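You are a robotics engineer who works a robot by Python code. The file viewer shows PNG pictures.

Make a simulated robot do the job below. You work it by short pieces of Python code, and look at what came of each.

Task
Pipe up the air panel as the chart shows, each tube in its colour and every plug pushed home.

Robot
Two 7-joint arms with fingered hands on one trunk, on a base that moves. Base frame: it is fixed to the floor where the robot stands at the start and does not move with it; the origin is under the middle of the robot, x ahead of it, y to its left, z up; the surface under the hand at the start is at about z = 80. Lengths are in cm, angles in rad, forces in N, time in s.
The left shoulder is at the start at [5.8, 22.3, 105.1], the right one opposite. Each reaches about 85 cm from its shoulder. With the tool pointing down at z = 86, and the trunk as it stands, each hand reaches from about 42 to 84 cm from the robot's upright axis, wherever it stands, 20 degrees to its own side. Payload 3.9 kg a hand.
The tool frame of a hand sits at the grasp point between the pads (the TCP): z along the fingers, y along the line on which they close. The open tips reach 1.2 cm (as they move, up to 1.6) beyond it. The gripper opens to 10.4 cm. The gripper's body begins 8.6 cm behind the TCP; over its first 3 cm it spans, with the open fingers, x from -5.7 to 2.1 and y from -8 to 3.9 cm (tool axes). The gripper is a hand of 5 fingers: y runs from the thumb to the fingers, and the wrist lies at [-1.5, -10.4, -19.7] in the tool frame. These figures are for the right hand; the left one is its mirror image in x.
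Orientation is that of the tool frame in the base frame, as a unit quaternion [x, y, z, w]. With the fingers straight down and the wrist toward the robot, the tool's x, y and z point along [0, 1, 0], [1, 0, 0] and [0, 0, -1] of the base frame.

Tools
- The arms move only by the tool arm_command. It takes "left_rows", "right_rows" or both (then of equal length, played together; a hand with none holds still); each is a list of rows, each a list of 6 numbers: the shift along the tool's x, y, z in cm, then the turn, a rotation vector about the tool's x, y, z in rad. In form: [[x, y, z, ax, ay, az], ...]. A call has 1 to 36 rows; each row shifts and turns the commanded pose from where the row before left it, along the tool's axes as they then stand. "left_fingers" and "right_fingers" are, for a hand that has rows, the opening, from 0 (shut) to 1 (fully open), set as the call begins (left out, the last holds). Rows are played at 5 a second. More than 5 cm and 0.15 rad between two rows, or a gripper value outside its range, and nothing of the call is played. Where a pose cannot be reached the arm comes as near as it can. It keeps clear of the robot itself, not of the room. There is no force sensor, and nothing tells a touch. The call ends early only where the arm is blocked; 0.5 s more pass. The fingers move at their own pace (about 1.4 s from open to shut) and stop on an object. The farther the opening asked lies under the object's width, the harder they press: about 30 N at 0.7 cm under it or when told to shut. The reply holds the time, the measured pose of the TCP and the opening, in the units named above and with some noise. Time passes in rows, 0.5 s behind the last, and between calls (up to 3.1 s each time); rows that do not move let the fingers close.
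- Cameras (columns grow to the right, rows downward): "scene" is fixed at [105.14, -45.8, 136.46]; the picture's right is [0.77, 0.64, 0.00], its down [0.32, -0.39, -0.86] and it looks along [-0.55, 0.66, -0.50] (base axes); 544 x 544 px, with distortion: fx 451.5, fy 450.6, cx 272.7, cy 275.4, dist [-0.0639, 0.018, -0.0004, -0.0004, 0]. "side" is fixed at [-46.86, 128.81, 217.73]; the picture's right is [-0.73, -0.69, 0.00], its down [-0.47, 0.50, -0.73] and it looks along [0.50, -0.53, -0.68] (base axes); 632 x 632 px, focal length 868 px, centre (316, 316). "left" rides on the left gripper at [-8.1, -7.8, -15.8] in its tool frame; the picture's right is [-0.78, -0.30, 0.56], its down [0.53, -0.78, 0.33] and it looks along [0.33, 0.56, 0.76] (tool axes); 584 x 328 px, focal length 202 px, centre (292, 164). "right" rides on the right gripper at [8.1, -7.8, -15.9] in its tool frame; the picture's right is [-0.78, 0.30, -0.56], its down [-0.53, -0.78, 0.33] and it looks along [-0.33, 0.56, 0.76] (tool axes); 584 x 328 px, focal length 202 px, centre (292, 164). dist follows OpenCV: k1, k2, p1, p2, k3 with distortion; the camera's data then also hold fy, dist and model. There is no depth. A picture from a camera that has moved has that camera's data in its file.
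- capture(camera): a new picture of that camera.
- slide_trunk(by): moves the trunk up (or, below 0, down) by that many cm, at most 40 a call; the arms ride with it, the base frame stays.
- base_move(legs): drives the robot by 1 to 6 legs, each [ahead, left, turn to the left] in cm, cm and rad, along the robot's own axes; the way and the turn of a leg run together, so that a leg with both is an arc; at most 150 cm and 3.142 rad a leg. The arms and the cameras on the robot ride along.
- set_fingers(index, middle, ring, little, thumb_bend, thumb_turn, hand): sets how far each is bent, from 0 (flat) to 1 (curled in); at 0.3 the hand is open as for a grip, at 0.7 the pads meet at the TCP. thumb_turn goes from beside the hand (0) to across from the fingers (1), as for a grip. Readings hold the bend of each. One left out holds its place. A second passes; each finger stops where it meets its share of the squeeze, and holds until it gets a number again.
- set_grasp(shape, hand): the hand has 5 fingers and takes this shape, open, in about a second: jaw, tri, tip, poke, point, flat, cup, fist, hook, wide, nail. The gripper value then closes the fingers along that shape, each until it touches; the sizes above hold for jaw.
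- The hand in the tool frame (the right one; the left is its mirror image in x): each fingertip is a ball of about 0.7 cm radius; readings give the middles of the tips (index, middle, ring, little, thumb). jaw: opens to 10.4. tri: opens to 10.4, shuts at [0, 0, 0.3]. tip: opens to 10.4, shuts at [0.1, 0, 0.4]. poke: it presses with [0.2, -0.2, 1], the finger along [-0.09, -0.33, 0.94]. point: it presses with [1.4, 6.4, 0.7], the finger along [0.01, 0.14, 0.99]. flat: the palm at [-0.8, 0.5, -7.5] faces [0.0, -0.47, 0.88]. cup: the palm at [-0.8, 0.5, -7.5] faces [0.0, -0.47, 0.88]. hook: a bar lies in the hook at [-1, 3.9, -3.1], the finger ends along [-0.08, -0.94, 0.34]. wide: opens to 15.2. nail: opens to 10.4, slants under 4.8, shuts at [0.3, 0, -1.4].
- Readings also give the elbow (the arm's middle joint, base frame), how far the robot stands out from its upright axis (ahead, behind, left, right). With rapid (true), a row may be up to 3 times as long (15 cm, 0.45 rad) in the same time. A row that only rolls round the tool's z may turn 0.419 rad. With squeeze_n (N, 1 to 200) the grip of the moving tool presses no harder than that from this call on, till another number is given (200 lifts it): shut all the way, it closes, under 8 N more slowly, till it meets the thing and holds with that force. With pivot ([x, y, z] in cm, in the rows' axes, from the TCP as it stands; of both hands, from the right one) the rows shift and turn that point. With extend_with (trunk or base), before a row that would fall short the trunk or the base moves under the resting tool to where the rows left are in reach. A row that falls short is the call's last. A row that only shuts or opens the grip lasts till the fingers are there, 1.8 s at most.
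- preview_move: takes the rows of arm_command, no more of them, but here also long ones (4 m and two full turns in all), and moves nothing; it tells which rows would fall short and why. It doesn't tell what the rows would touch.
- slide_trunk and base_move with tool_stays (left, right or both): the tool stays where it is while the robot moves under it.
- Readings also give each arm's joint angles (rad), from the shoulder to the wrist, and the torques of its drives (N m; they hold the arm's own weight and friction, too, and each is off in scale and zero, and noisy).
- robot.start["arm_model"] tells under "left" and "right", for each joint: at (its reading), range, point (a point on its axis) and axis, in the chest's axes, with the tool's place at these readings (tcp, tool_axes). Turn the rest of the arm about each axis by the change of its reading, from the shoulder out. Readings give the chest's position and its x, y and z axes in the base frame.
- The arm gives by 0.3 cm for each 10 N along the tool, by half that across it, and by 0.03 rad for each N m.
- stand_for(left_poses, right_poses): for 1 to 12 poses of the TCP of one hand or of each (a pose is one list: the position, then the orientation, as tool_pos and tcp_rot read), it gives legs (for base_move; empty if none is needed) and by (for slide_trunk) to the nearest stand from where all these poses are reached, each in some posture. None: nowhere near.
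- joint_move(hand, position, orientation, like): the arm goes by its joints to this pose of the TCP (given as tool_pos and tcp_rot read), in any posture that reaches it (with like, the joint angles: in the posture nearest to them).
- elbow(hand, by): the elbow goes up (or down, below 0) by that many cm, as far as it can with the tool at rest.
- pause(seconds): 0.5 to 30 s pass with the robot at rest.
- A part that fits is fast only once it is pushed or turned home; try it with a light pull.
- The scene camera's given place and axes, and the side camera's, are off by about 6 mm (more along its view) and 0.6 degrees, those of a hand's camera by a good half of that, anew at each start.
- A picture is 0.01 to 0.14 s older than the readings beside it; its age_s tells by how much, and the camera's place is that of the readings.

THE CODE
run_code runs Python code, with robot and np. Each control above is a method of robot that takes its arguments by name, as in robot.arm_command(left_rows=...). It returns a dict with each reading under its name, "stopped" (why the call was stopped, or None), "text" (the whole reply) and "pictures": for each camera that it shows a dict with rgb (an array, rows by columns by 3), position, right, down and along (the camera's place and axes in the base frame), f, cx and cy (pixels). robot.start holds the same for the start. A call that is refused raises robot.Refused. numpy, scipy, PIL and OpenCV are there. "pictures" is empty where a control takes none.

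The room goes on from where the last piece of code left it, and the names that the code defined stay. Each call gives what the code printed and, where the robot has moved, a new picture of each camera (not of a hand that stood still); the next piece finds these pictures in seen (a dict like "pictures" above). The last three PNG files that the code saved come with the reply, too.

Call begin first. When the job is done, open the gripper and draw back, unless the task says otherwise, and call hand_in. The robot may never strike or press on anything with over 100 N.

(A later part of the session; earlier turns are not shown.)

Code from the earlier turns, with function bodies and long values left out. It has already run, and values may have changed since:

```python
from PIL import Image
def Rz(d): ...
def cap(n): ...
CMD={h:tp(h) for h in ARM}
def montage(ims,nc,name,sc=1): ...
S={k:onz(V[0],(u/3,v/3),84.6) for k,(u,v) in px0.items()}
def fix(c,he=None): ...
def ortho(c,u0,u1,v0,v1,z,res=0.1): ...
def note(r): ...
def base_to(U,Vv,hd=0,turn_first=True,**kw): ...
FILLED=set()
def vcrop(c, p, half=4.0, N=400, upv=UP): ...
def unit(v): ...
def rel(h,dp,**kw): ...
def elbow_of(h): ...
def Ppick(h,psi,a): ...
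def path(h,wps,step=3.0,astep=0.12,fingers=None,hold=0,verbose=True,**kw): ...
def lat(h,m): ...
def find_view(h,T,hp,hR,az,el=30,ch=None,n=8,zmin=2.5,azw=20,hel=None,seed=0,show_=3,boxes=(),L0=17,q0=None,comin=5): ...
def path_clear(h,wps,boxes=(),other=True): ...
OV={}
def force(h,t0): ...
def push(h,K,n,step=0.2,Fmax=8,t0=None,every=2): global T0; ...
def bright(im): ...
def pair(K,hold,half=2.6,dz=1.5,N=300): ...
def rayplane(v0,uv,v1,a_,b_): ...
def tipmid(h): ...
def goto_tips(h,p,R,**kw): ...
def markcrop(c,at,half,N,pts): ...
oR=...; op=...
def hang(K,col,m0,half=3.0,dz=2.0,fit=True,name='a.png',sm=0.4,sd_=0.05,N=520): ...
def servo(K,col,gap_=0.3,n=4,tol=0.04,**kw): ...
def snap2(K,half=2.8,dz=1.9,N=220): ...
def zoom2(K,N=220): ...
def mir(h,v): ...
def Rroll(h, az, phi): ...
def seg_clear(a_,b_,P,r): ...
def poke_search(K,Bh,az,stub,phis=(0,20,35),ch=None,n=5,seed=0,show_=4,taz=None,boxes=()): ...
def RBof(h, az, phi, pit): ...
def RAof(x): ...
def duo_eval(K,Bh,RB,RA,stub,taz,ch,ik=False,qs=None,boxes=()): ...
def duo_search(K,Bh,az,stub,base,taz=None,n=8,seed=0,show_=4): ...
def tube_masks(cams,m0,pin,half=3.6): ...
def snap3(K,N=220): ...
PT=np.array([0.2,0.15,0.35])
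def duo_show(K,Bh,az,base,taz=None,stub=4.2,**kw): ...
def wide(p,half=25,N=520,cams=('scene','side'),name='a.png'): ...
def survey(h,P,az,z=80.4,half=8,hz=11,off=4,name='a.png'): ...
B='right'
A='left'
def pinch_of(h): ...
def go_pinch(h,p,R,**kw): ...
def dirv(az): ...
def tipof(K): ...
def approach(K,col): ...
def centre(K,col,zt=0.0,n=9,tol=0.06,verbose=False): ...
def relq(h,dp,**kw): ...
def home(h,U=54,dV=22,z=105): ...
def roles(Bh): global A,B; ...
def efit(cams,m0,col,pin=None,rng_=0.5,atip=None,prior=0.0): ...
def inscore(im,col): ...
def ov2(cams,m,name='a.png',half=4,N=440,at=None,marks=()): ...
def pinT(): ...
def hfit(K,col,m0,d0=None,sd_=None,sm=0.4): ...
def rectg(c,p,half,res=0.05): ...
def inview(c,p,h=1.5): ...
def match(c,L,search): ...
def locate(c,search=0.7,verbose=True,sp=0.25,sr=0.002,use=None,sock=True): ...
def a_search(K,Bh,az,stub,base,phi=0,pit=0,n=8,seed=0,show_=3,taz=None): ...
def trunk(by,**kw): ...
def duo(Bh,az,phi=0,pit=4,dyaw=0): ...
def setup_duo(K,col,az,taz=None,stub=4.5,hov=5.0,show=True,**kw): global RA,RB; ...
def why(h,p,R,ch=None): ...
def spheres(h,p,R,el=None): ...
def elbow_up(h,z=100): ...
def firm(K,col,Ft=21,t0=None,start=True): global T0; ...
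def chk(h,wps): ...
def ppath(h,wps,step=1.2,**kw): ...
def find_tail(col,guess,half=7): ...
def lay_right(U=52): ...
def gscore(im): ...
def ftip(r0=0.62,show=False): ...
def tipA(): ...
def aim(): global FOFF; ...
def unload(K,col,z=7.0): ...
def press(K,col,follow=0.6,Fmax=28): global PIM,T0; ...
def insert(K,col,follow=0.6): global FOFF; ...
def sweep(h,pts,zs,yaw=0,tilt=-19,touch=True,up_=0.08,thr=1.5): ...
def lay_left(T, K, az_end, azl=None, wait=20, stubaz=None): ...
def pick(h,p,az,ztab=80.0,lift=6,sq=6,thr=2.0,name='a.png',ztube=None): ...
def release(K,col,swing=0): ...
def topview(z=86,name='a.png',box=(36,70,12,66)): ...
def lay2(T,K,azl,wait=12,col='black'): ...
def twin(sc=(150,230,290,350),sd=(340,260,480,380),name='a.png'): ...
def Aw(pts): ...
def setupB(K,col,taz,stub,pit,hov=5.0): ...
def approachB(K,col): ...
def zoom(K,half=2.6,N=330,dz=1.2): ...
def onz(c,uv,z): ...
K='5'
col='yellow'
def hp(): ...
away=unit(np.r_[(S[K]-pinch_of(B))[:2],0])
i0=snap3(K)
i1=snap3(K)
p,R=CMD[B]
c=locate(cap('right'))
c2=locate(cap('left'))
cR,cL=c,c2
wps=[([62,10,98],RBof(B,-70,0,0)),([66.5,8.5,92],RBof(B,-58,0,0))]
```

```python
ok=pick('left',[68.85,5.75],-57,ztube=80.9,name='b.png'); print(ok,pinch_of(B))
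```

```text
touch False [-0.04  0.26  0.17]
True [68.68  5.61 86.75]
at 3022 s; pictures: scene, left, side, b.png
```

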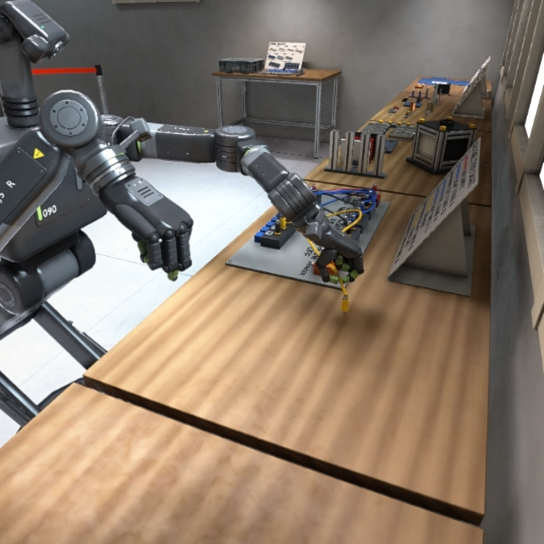

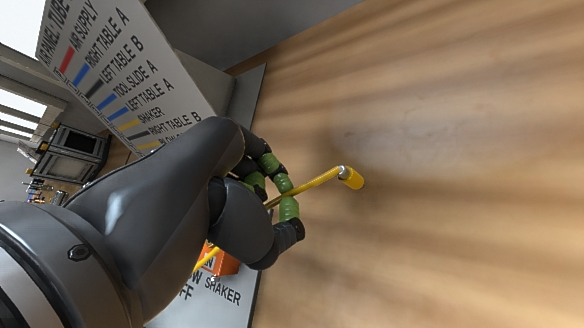

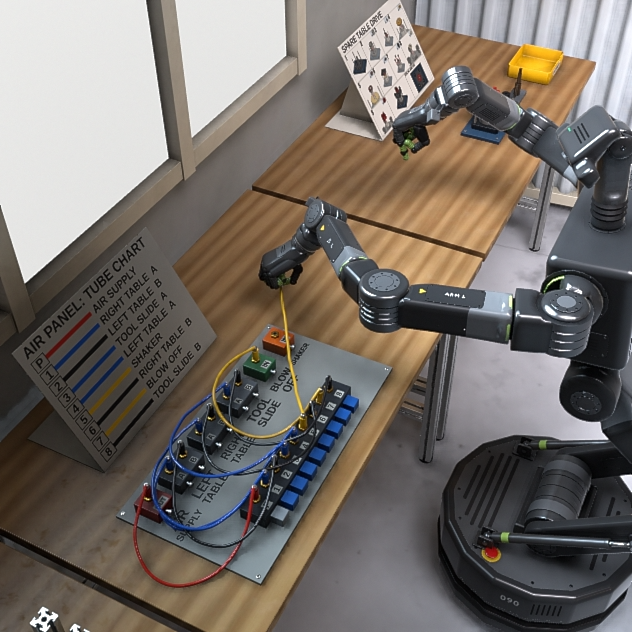

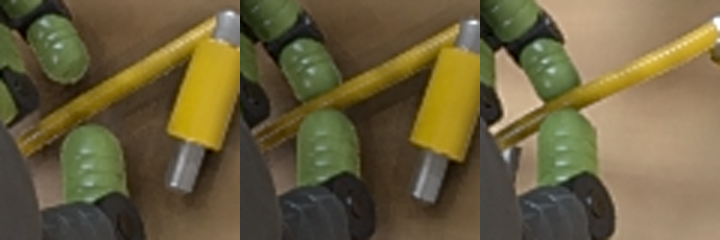

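```python
K='SH'; col='yellow'
ppath(B,[([66.5,8,94],RBof(B,-65,0,0)),([63,13,101],RBof(B,-78,0,0))],step=0.7)
base_to(-1,-1); print(pinch_of(B)); base_to(-1,17,tool_stays='left'); print(pinch_of(B))
duo_show(K,'left',-80,(-1,17,0),taz=-84,stub=4.7,pit=0)
print(setup_duo(K,col,-80,taz=-84,stub=4.7,pit=0))
```

```text
base [-1.12 -0.9 ] -0.1
[ 61.87  20.25 100.98]
base [-1.11 17.23] 0.2
[ 61.94  20.31 101.03]
SH -80 (-1, 17, 0) {'mA': 0.6, 'mB': 0.7, 'ez': 99.0, 'tilt': 16.2, 'co': 2.0, 'cw': 1.9, 'vb': 1.2, 'va': 5.5, 'daz': 23.0, 'elA': 35.8, 'elB': 65.6, 'J': 13.6} [ 1.34  0.29 -1.09  0.82  2.26 -1.   -1.2 ] [ 1.73  0.34 -1.69  1.37  1.01 -1.27  1.32]
  to [ 64.66   9.48 100.52] joint margin/world/other/boxes [ 0.65 16.11  6.55  9.  ] q [ 1.48  0.38 -0.87  0.77  2.12 -1.27 -1.06]
  to [63.79 14.41 95.52] joint margin/world/other/boxes [ 0.68 10.02  5.58  9.  ] q [ 1.41  0.35 -0.98  0.86  2.18 -1.11 -1.09]
fit-prior [-0.29  0.26 -1.46] tip [-0.27  0.34  3.48] score 0.44 hinge-pinch [ 0.28 -4.46 -1.21] n [20, 16]
True
at 3044 s; pictures: scene, right, left, side, a.png
```

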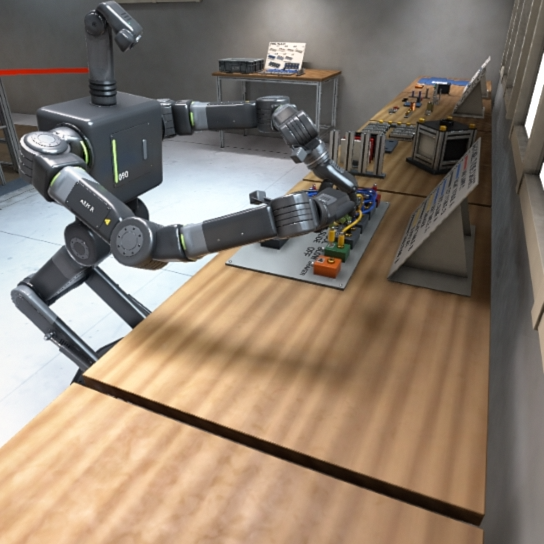

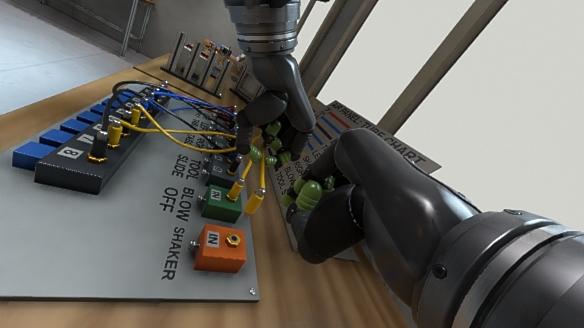

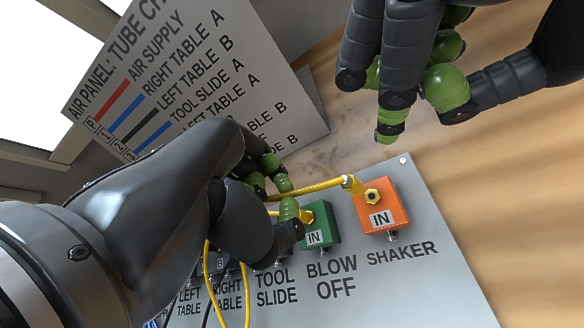

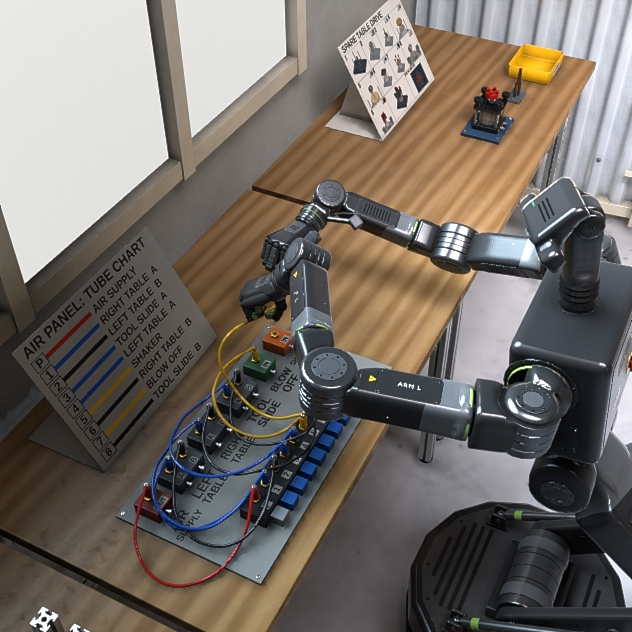

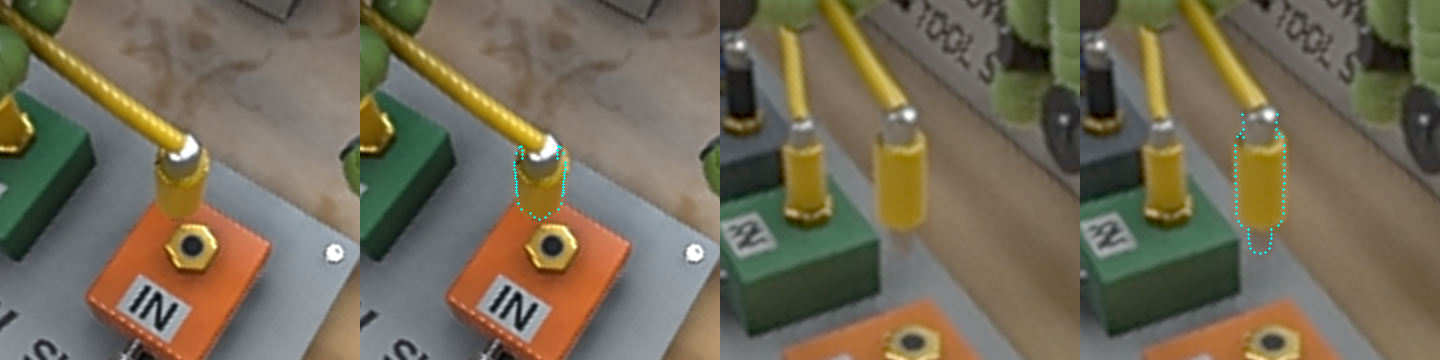

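```python
RB,RA=duo(B,-80,pit=14); pin=S[K]+[0,0,4.6+4.5]-4.6*dirv(-86)
go_pinch(B,pin,RB,step=0.6,astep=0.04,verbose=False)
pA=S[K]+[0,0,4.7]-RA@mir(A,PT); w2=pA+dirv(-80)*4+[0,0,6]
if path_clear(A,[(w2,RA)]): path(A,[(w2,RA)],step=1.5,hold=3,verbose=False)
note(robot.pause(seconds=3)); m0=pinch_of(B)+4.6*dirv(-86)+[0,0,-2.1]
m,d=hfit(K,col,m0,sm=1.2); print(m-m0,tipof(K),hp(),OV['score']); ov2(OV['cams'],m,half=5,N=360)
```

```text
to [63.72 14.39 95.53] joint margin/world/other/boxes [ 0.72 10.02  7.18  9.  ] q [ 1.44  0.51 -1.17  1.16  2.14 -0.78 -0.84]
[-0.27 -0.    0.16] [-0.27 -0.    4.56] [ 0.14 -4.62 -0.05] 0.4440360929066824
at 3050 s; pictures: scene, right, left, side, a.png
```

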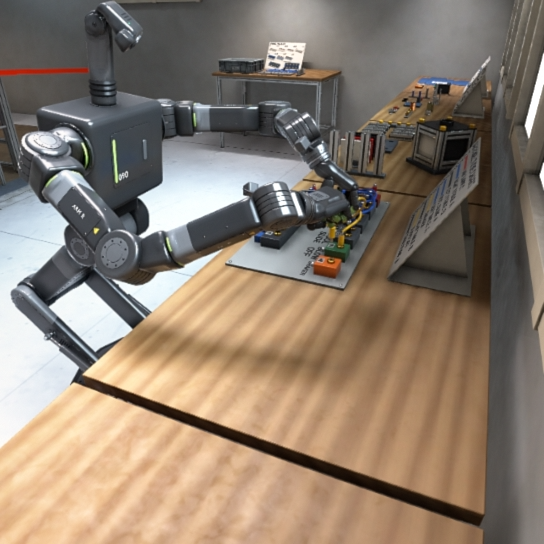

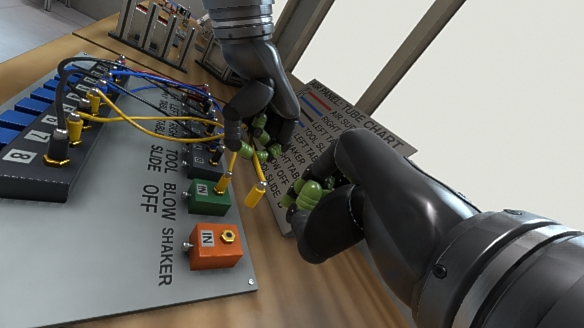

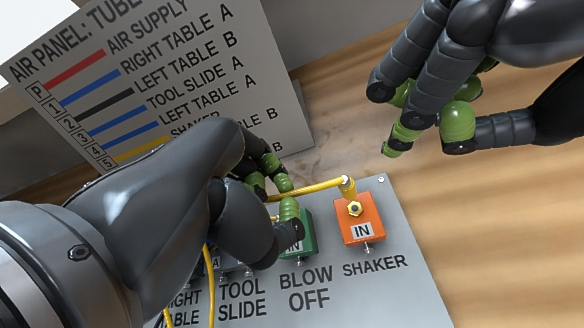

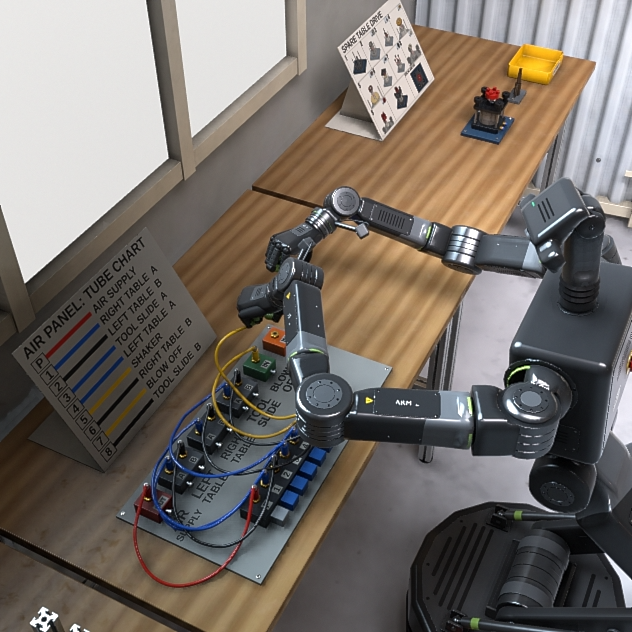

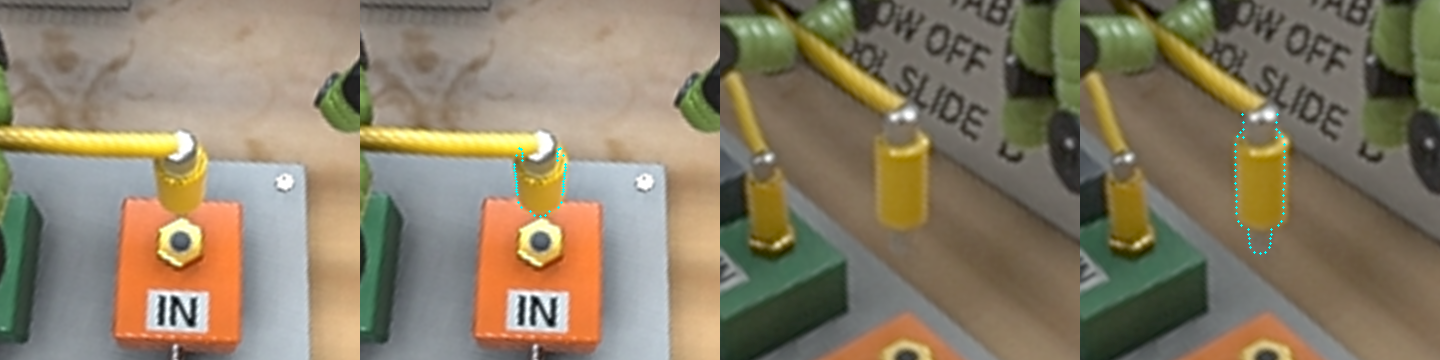

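```python
if chk(B,[(pinch_of(B)-tipof(K),RB)]):
    ok=insert(K,col,follow=0); print(ok)
```

```text
to [63.12 23.44 88.33] joint margin/world/other/boxes [0.86 1.9  5.49 9.  ] q [ 1.69  0.46 -1.62  1.46  1.01 -1.11  1.41]
elbow [ 32.03 -19.11 100.94] [-0.06  0.05 -0.09]
hover tip [0.02 0.1  0.7 ] A [0.1  0.03 6.93]
not centred [-0.01  0.03 -0.03]
finger offset [-0.15  0.    0.1 ] score 2.2
finger offset [-0.   -0.05  0.1 ] score 2.0
start tip [-0.03  0.03 -0.07] A [0.08 0.22 5.81]
F,tip z,A z: [(0.3, -0.29, 5.31), (1.7, -0.35, 5.27), (2.9, -0.61, 5.17), (3.6, -0.57, 4.68), (5.3, -0.77, 4.79), (6.8, -1.03, 4.63), (9.3, -0.97, 4.63), (12.1, -1.19, 4.58), (14.5, -1.07, 4.29), (15.9, -1.05, 4.24), (17.5, -1.07, 4.13), (20.1, -1.05, 4.19), (22.0, -1.05, 3.99), (24.6, -0.99, 4.07), (24.3, -1.51, 3.7), (26.6, -1.55, 3.64)]
home True free tip [ 0.02  0.08 -1.51]
True
at 3079 s; pictures: scene, right, left, side, a.png
```

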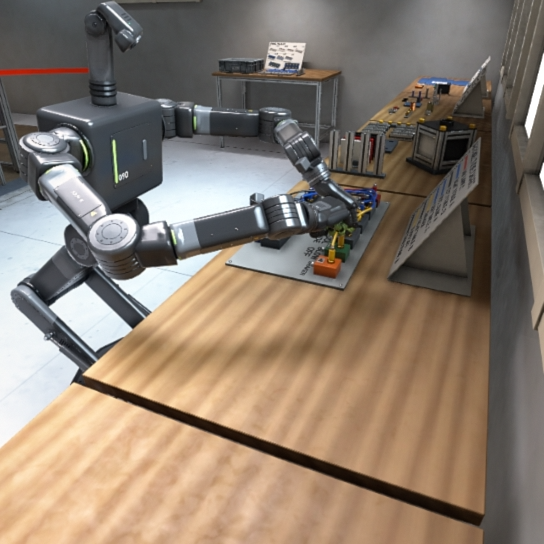

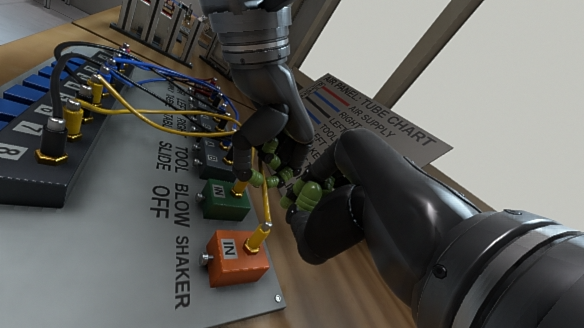

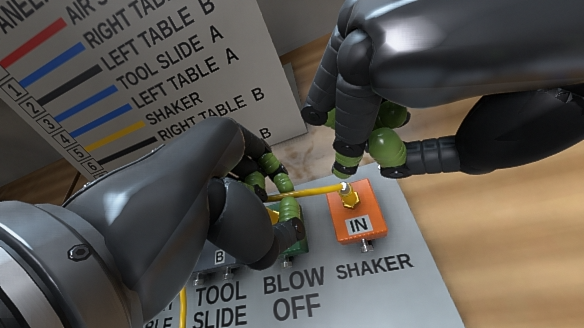

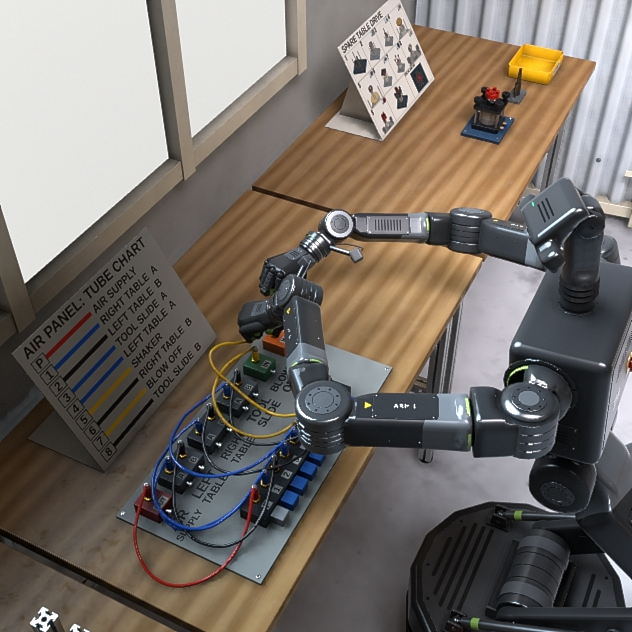

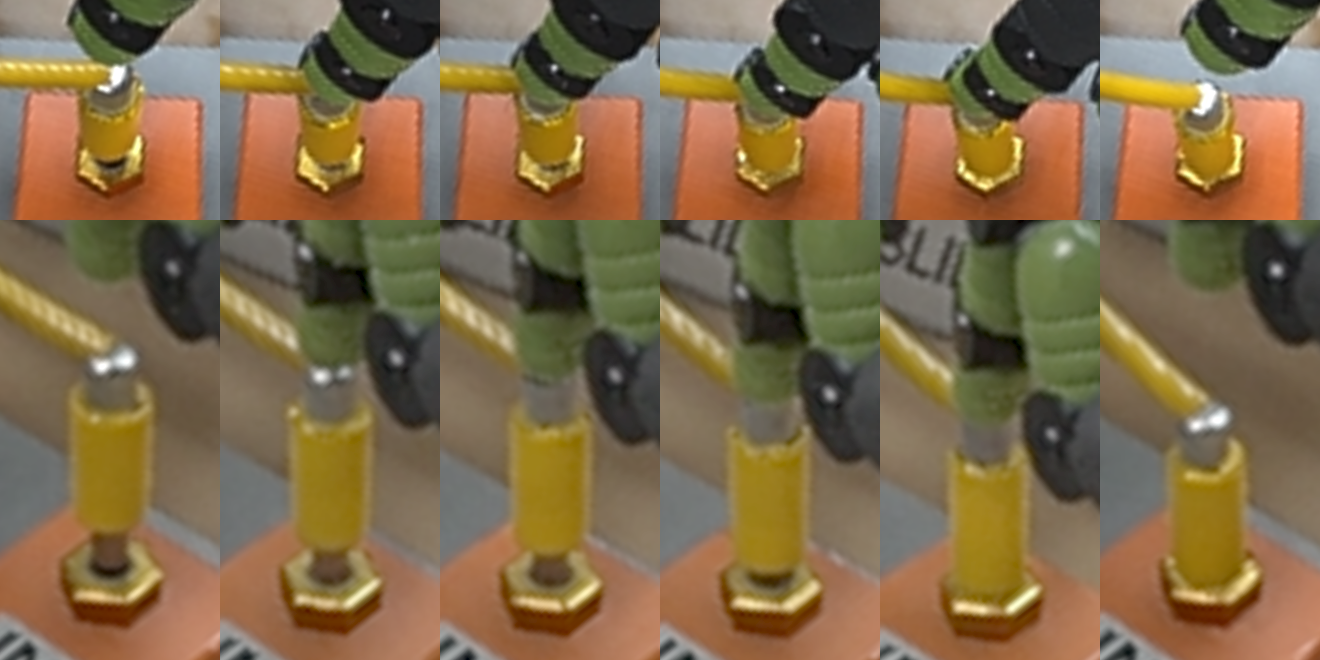

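```python
OV['m']=S[K]+[0,0,1.3]; release(K,col); home('right',U=54); home('left',U=54)
print(FILLED,len(FILLED)); print({k:np.round(v,2).tolist() for k,v in S.items()}); print(op,oR)
```

```text
tug: tip [-0.06  0.16 -1.58] before -1.3
{'TB', '4', '2', '6', '5', 'RA', 'RB', 'LB', 'BL', '8', 'P', 'TA', 'SH', '7', '3', 'LA', 'SU', '1'} 18
{'LA': [62.83, 59.81, 84.64], 'LB': [62.84, 55.6, 84.64], 'RA': [62.85, 49.3, 84.64], 'RB': [62.87, 45.1, 84.64], 'TA': [62.89, 38.8, 84.64], 'TB': [62.9, 34.6, 84.64], 'BL': [62.92, 27.2, 84.64], '1': [45.14, 54.35, 84.64], '2': [45.16, 50.54, 84.64], '3': [45.17, 46.74, 84.64], '4': [45.18, 42.94, 84.64], '5': [45.19, 39.14, 84.64], '6': [45.2, 35.34, 84.64], '7': [45.21, 31.55, 84.64], '8': [45.22, 27.76, 84.64], 'P': [45.13, 58.16, 84.64], 'SU': [62.81, 66.72, 84.64], 'SH': [62.94, 18.71, 84.64]}
[69.09 44.73 90.74] [[-0.23  0.61  0.75]
 [ 0.92  0.4  -0.04]
 [-0.33  0.68 -0.66]]
at 3094 s; pictures: scene, right, left, side
```

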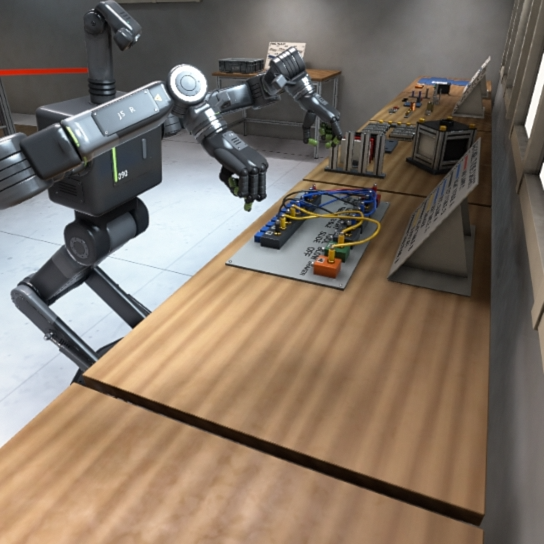

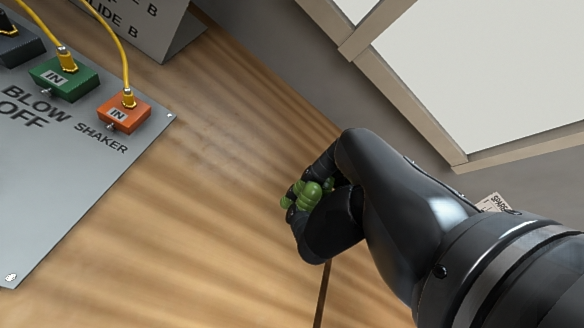

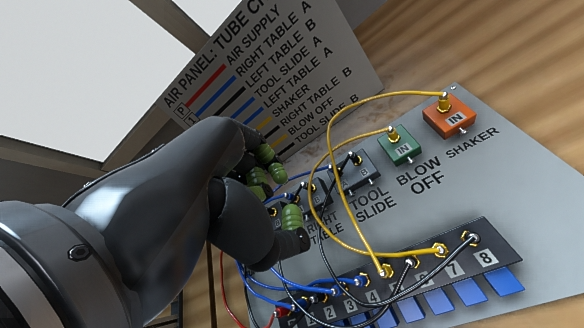

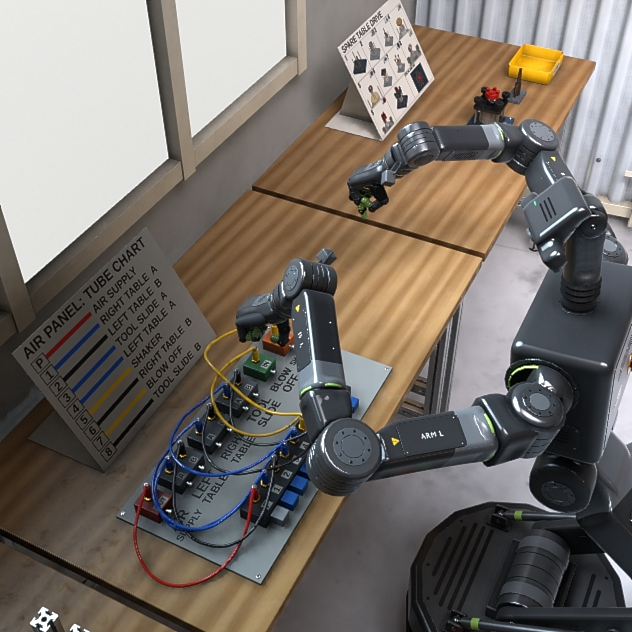

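```python
base_to(-24,38); home('left',U=50,dV=32,z=110)
LB_=[(np.array([40,14,80.]),np.array([72,86,94.]))]
try:
    vp,vR=find_view('right',[45.2,37,86],*CMD['left'],205,el=14,boxes=LB_,L0=16,hel=elbow_of('left'),n=6)
except Exception as e: print(repr(e))
```

```text
base [-23.82  37.44] -0.1
[48.46 26.95 98.49] z [ 0.96 -0.22 -0.18] margin 0.84 [ 1.53  0.56 -1.72  1.53 -0.69 -0.88  1.26] elbow [  9.02  -0.68 103.92] {'L': 16.2, 'el': 14.6, 'az': 204.5, 'u': 80.7, 'v': 80.1, 'cw': 7.1, 'co': 39.0, 'ct': 1.0, 'J': 0.2}
[ 43.32  28.67 102.39] z [ 0.99 -0.16  0.06] margin 0.78 [ 1.53  0.66 -1.71  1.73 -0.86 -0.85  1.03] elbow [  7.38  -3.43 104.25] {'L': 20.1, 'el': 12.4, 'az': 206.7, 'u': 66.6, 'v': 68.3, 'cw': 8.2, 'co': 36.0, 'ct': 4.9, 'J': 0.9}
[37.96 19.63 83.82] z [ 0.66 -0.17 -0.73] margin 0.41 [ 1.44  0.58 -1.83  1.8  -0.11 -1.6   2.04] elbow [  8.04  -1.38 101.36] {'L': 20.9, 'el': 14.3, 'az': 191.5, 'u': 65.9, 'v': 66.1, 'cw': 2.5, 'co': 37.3, 'ct': 0.9, 'J': 1.2}
at 3098 s; pictures: scene, right, left, side
```

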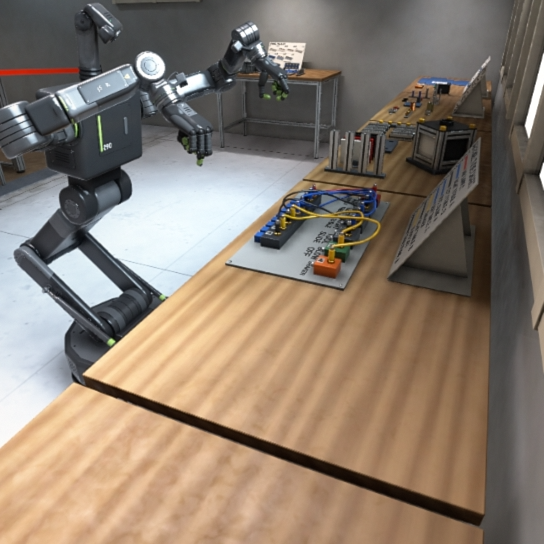

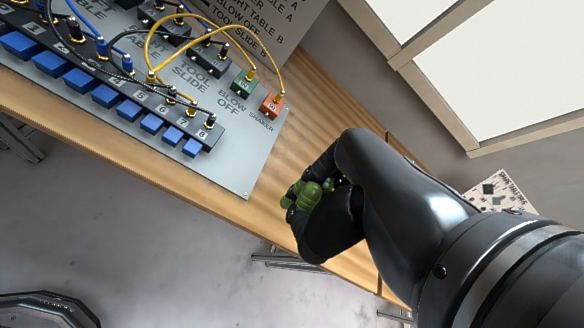

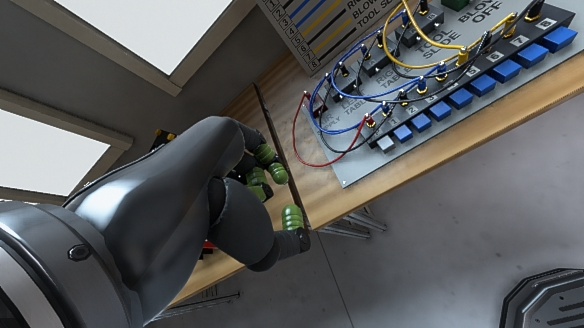

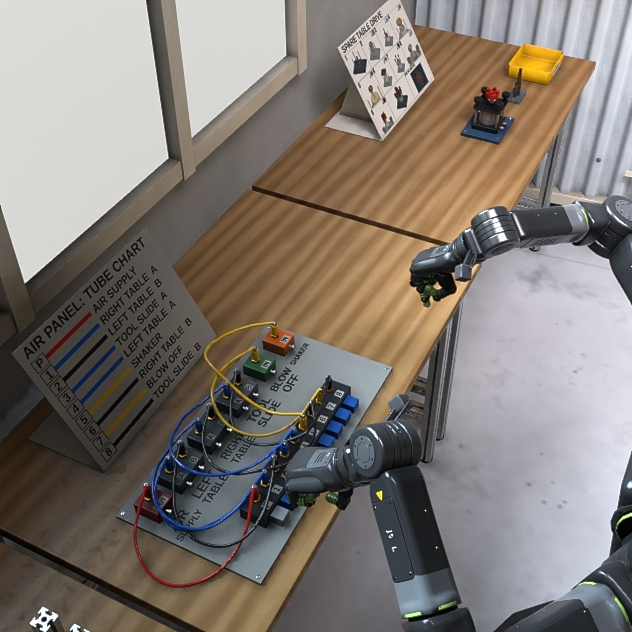

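```python
vp0=vp+[0,0,0.8]
wps=[(vp0+[-8,-8,7],vR),(vp0+[0,-7,0],vR)]
MV={}
if path_clear('right',wps,boxes=LB_):
    path('right',wps,step=2,verbose=False)
    for Vt,bV in ((30,None),(38,None),(45,46),(52,None),(58,54)):
        if bV: base_to(-24,bV)
        w=[(vp0+[0,Vt-37,0],vR)]
        if not path_clear('right',w,boxes=LB_): print('skip',Vt); continue
        path('right',w,step=1.5,hold=4,verbose=False); MV[Vt]=locate(cap('right'))
    ims=[]
    for k in ['P','1','2','3','4','5','6','7','8']:
        Vt=min(MV,key=lambda v:abs(v-S[k][1])); ims.append(bright(vcrop(MV[Vt],S[k]+[0,0,1.6],3.0,300)['rgb']))
    montage(ims,5,'a.png')
```

```text
to [ 40.46  18.95 106.29] joint margin/world/other/boxes [ 0.43 17.24 30.13  9.  ] q [ 1.54  0.93 -1.53  1.97 -0.49 -0.82  0.99]
  to [48.46 19.95 99.29] joint margin/world/other/boxes [ 0.73  7.89 42.62  1.79] q [ 1.51  0.73 -1.67  1.57 -0.77 -0.76  1.33]
  to [48.46 19.95 99.29] joint margin/world/other/boxes [ 0.89  7.89 45.32  1.79] q [ 1.51  0.73 -1.68  1.57 -0.78 -0.76  1.34]
right locate n 5 rms 0.08 true-read at tcp [ 0.02  0.02 -0.  ]
  to [48.46 27.95 99.29] joint margin/world/other/boxes [ 0.86  7.89 37.9   1.79] q [ 1.53  0.54 -1.71  1.53 -0.66 -0.88  1.23]
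right locate n 2 rms 0.02 true-read at tcp [-0.07  0.01  0.09]
base [-23.8   46.37] 0.1
  to [48.46 34.95 99.29] joint margin/world/other/boxes [ 0.86  7.87 38.68  1.76] q [ 1.53  0.58 -1.7   1.54 -0.68 -0.85  1.25]
right locate n 0 rms 0 true-read at tcp [0. 0. 0.]
  to [48.46 41.95 99.29] joint margin/world/other/boxes [ 0.81  7.89 32.87  1.79] q [ 1.54  0.41 -1.72  1.46 -0.61 -0.94  1.18]
right locate n 0 rms 0 true-read at tcp [0. 0. 0.]
base [-24.19  53.81] 0.1
  to [48.46 47.95 99.29] joint margin/world/other/boxes [ 0.83  7.85 33.58  1.73] q [ 1.54  0.44 -1.72  1.48 -0.62 -0.91  1.19]
right locate n 0 rms 0 true-read at tcp [-0.  0.  0.]
at 3114 s; pictures: scene, right, left, side, a.png
```

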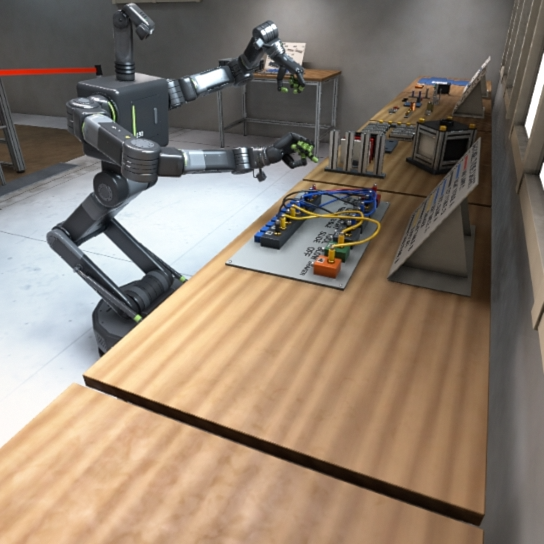

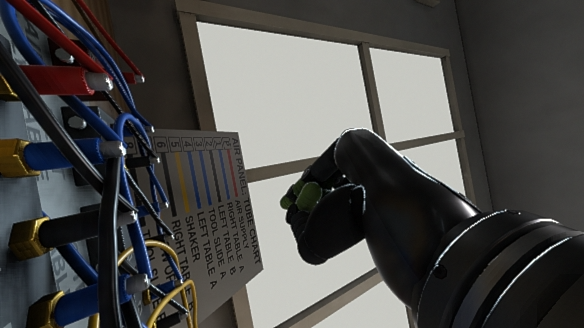

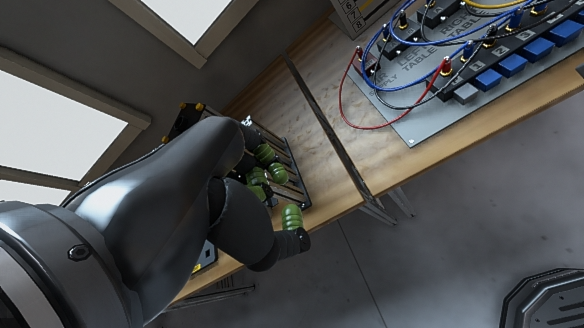

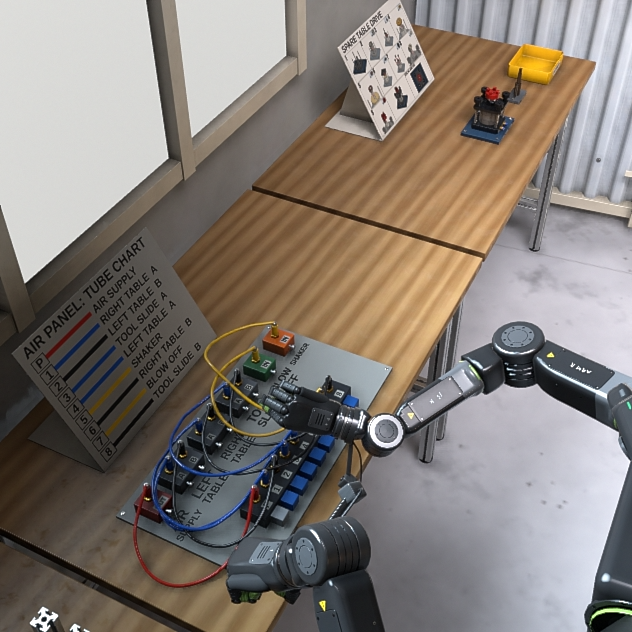

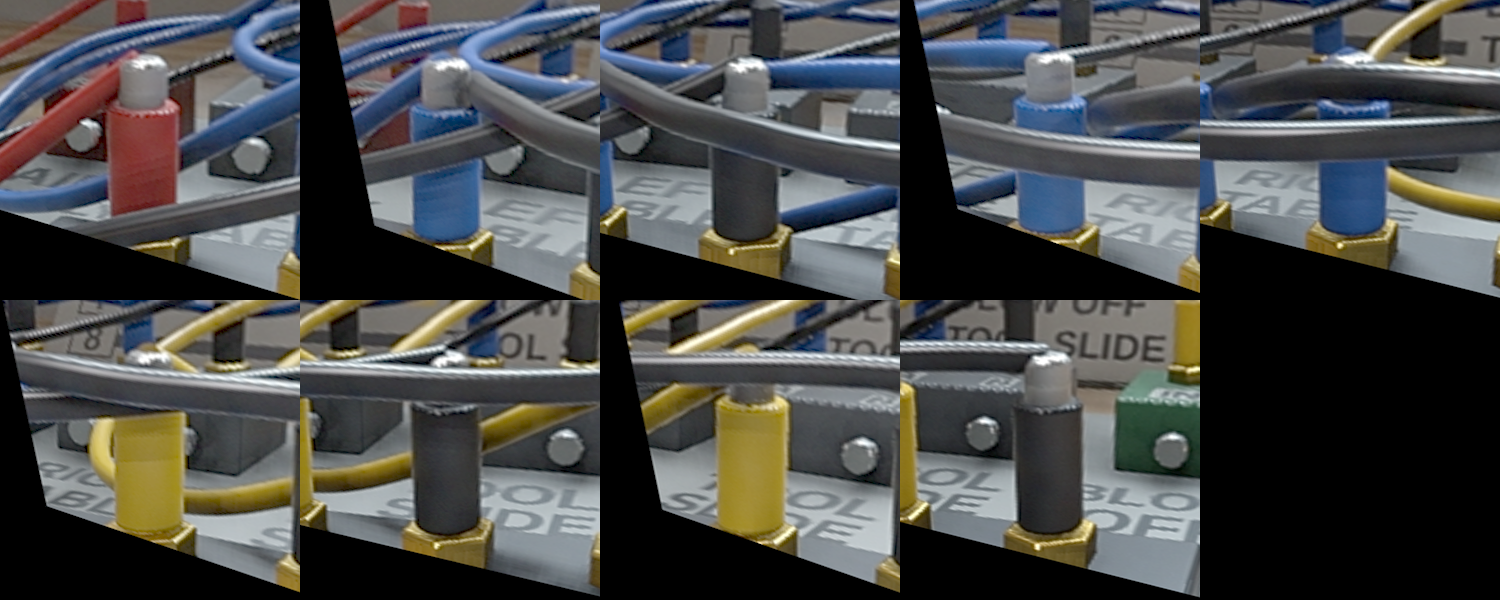

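```python
rel('right',[-4,-8,9],verbose=False); base_to(-12,48)
vp2,vR2=find_view('right',[62.9,52,85.5],*CMD['left'],195,el=28,boxes=[(np.array([40,14,80.]),np.array([72,86,93.]))],L0=18,hel=elbow_of('left'),n=8)
```

```text
base [-11.87  48.31] 0.1
[63.16 37.66 94.85] z [ 0.63 -0.44 -0.64] margin 0.73 [ 1.61  0.33 -1.61  1.29  0.19 -1.03  0.8 ] elbow [ 24.    16.73 106.41] {'L': 20.5, 'el': 32.0, 'az': 195.1, 'u': 125.1, 'v': 62.4, 'cw': 5.6, 'co': 31.5, 'ct': 0.9, 'J': 0.5}
[63.62 38.29 94.86] z [ 0.64 -0.42 -0.64] margin 0.73 [ 1.61  0.33 -1.6   1.27  0.21 -0.98  0.76] elbow [ 24.07  16.97 106.42] {'L': 20.5, 'el': 32.1, 'az': 195.4, 'u': 133.5, 'v': 68.3, 'cw': 5.6, 'co': 31.6, 'ct': 0.9, 'J': 0.5}
[63.65 38.6  94.87] z [ 0.65 -0.41 -0.64] margin 0.73 [ 1.61  0.33 -1.6   1.27  0.2  -0.97  0.77] elbow [ 24.05  16.92 106.37] {'L': 20.5, 'el': 32.0, 'az': 195.0, 'u': 134.0, 'v': 75.1, 'cw': 5.6, 'co': 31.6, 'ct': 0.9, 'J': 0.5}
at 3117 s; pictures: scene, right, left, side
```

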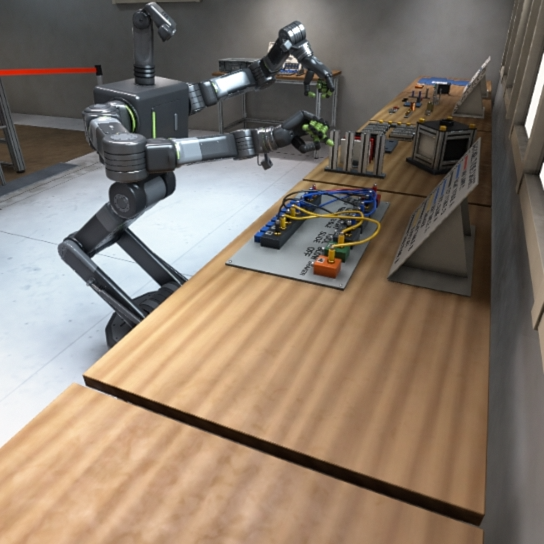

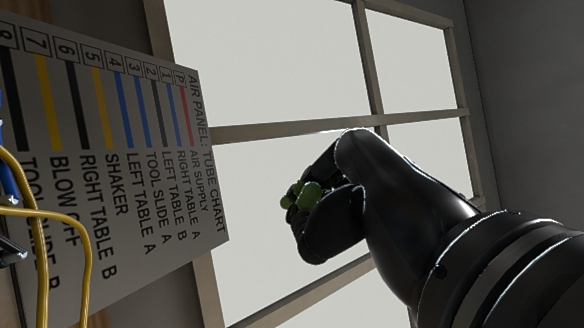

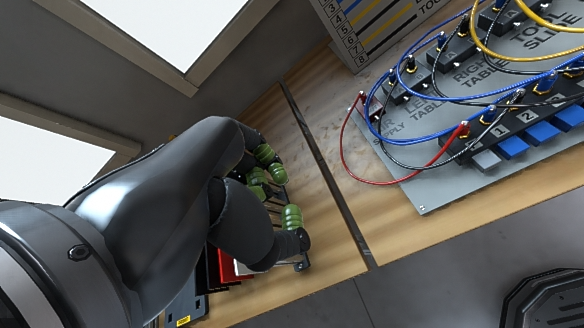

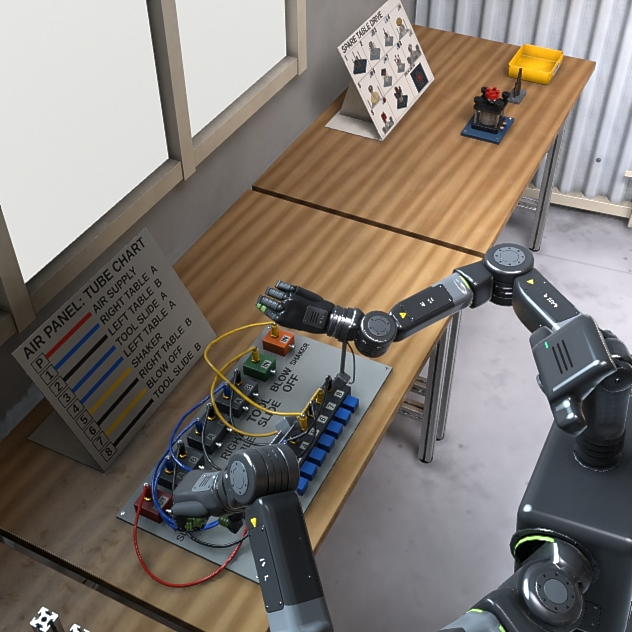

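```python
BX=[(np.array([40,14,80.]),np.array([72,86,93.]))]; v0=vp2+[0,0,0.8]; DV={}
wps=[(v0+[-2,0,7],vR2),(v0,vR2)]
if path_clear('right',wps,boxes=BX):
    path('right',wps,step=2,verbose=False)
    for Vt,bV in ((58,None),(65,None),(48,None),(38,34),(28,24),(21,None)):
        if bV: base_to(-12,bV)
        w=[(v0+[0,Vt-52,0],vR2)]
        if not path_clear('right',w,boxes=BX): print('skip',Vt); continue
        path('right',w,step=1.5,hold=4,verbose=False); DV[Vt]=locate(cap('right'))
    ims=[]
    for k in ['SU','LA','LB','RA','RB','TA','TB','BL','SH']:
        Vt=min(DV,key=lambda v:abs(v-S[k][1])); ims.append(bright(vcrop(DV[Vt],S[k]+[0,0,1.6],3.0,300)['rgb']))
    montage(ims,5,'a.png')
```

```text
to [ 61.16  37.66 102.65] joint margin/world/other/boxes [ 0.78 11.52 27.9   5.46] q [ 1.71  0.37 -1.51  1.4   0.32 -1.14  0.67]
  to [63.16 37.66 95.65] joint margin/world/other/boxes [ 0.74  6.39 29.82  1.67] q [ 1.62  0.34 -1.59  1.29  0.2  -1.04  0.78]
  to [63.16 43.66 95.65] joint margin/world/other/boxes [ 0.58  6.37 25.88  1.67] q [ 1.62  0.18 -1.6   1.18  0.21 -1.08  0.8 ]
right locate n 2 rms 0.02 true-read at tcp [-0.07  0.06  0.05]
  to [63.16 50.66 95.65] joint margin/world/other/boxes [ 0.37  6.38 20.09  1.67] q [ 1.61 -0.03 -1.58  0.97  0.2  -1.08  0.79]
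right locate n 2 rms 0.02 true-read at tcp [ 0.08 -0.09  0.1 ]
  to [63.16 33.66 95.65] joint margin/world/other/boxes [ 0.5   6.38 23.54  1.67] q [ 1.62  0.44 -1.59  1.36  0.21 -0.99  0.77]
right locate n 5 rms 0.23 true-read at tcp [-0.07  0.07 -0.01]
base [-11.99  33.59] 0.1
  to [63.16 23.66 95.65] joint margin/world/other/boxes [ 0.73  6.33 30.95  1.63] q [ 1.63  0.33 -1.6   1.29  0.21 -1.04  0.79]
right locate n 5 rms 0.1 true-read at tcp [0.   0.04 0.08]
base [-11.87  24.2 ] 0.1
  to [63.16 13.66 95.65] joint margin/world/other/boxes [ 0.75  6.88 31.34  1.55] q [ 1.63  0.35 -1.6   1.31  0.21 -1.04  0.79]
right locate n 3 rms 0.13 true-read at tcp [-0.13 -0.04 -0.  ]
  to [63.16  6.66 95.65] joint margin/world/other/boxes [ 0.84  8.78 34.64  1.67] q [ 1.62  0.52 -1.59  1.39  0.21 -0.95  0.76]
right locate n 1 rms 0.0 true-read at tcp [ 0.1  -0.05  0.1 ]
at 3135 s; pictures: scene, right, left, side, a.png
```

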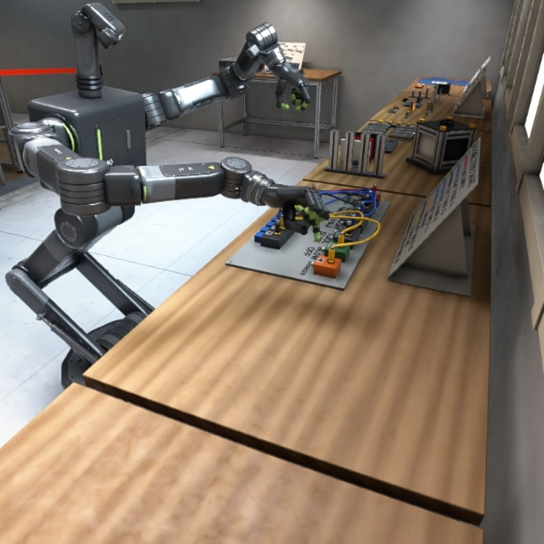

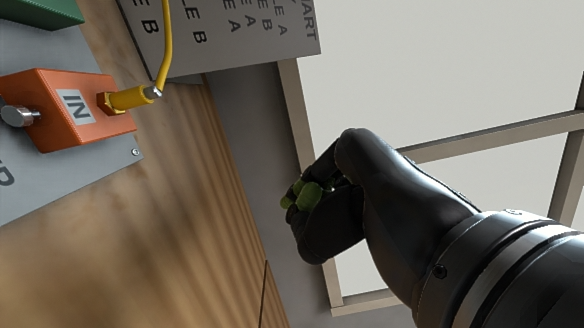

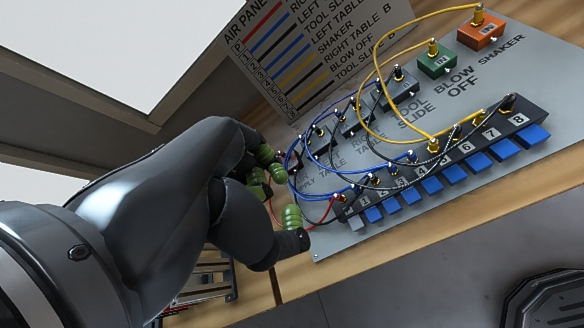

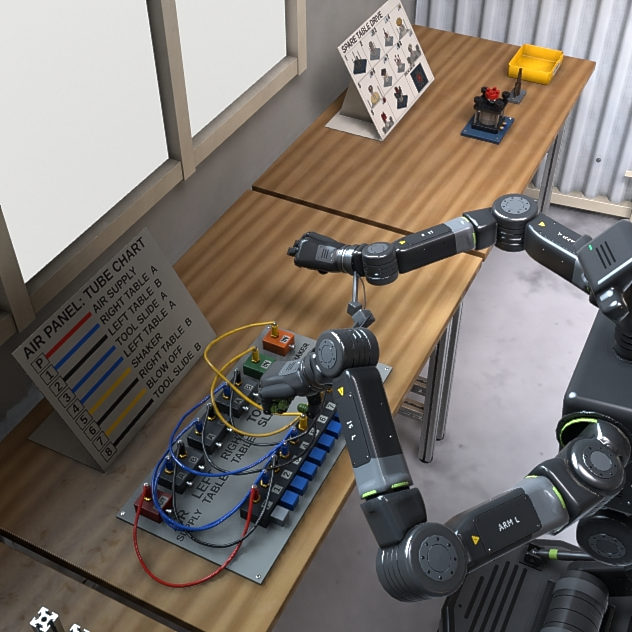

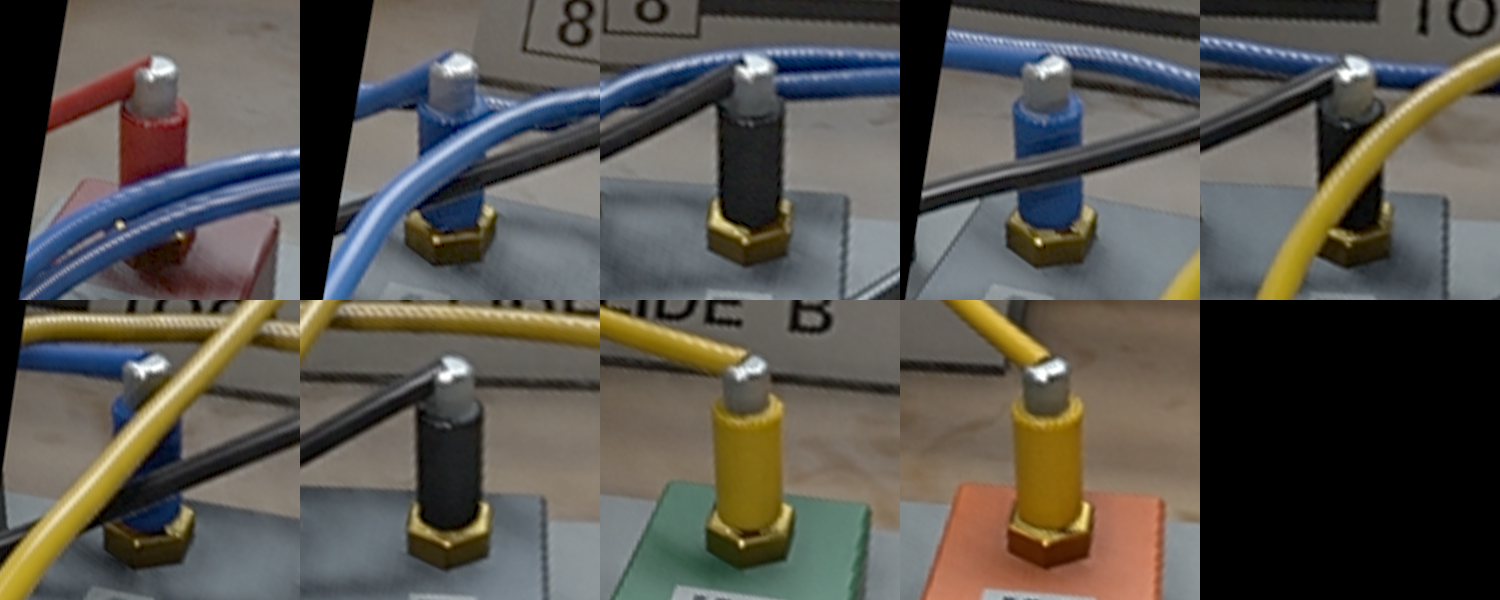

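```python
rel('right',[-4,0,10],verbose=False); home('right',U=56,z=108); base_to(-6,48)
w=[([58,42,104],Ppick('right',80,90))]
if path_clear('right',w,boxes=BX): path('right',w,hold=4,verbose=False)
c=locate(cap('right')); Image.fromarray(bright(ortho(c,36,74,12,86,87.5,res=0.05))).save('a.png')
Image.fromarray(bright(vcrop(fix(cap('side')),[80,43,92],24,700)['rgb'])).save('b.png')
```

```text
base [-6.27 47.71] -0.3
  to [ 58.  42. 104.] joint margin/world/other/boxes [ 0.59 15.48 19.82  9.  ] q [ 2.04  0.26 -1.69  1.2   1.31 -1.39  1.14]
right locate n 16 rms 0.08 true-read at tcp [-0.01 -0.04  0.12]
at 3143 s; pictures: scene, right, left, side, a.png, b.png
```

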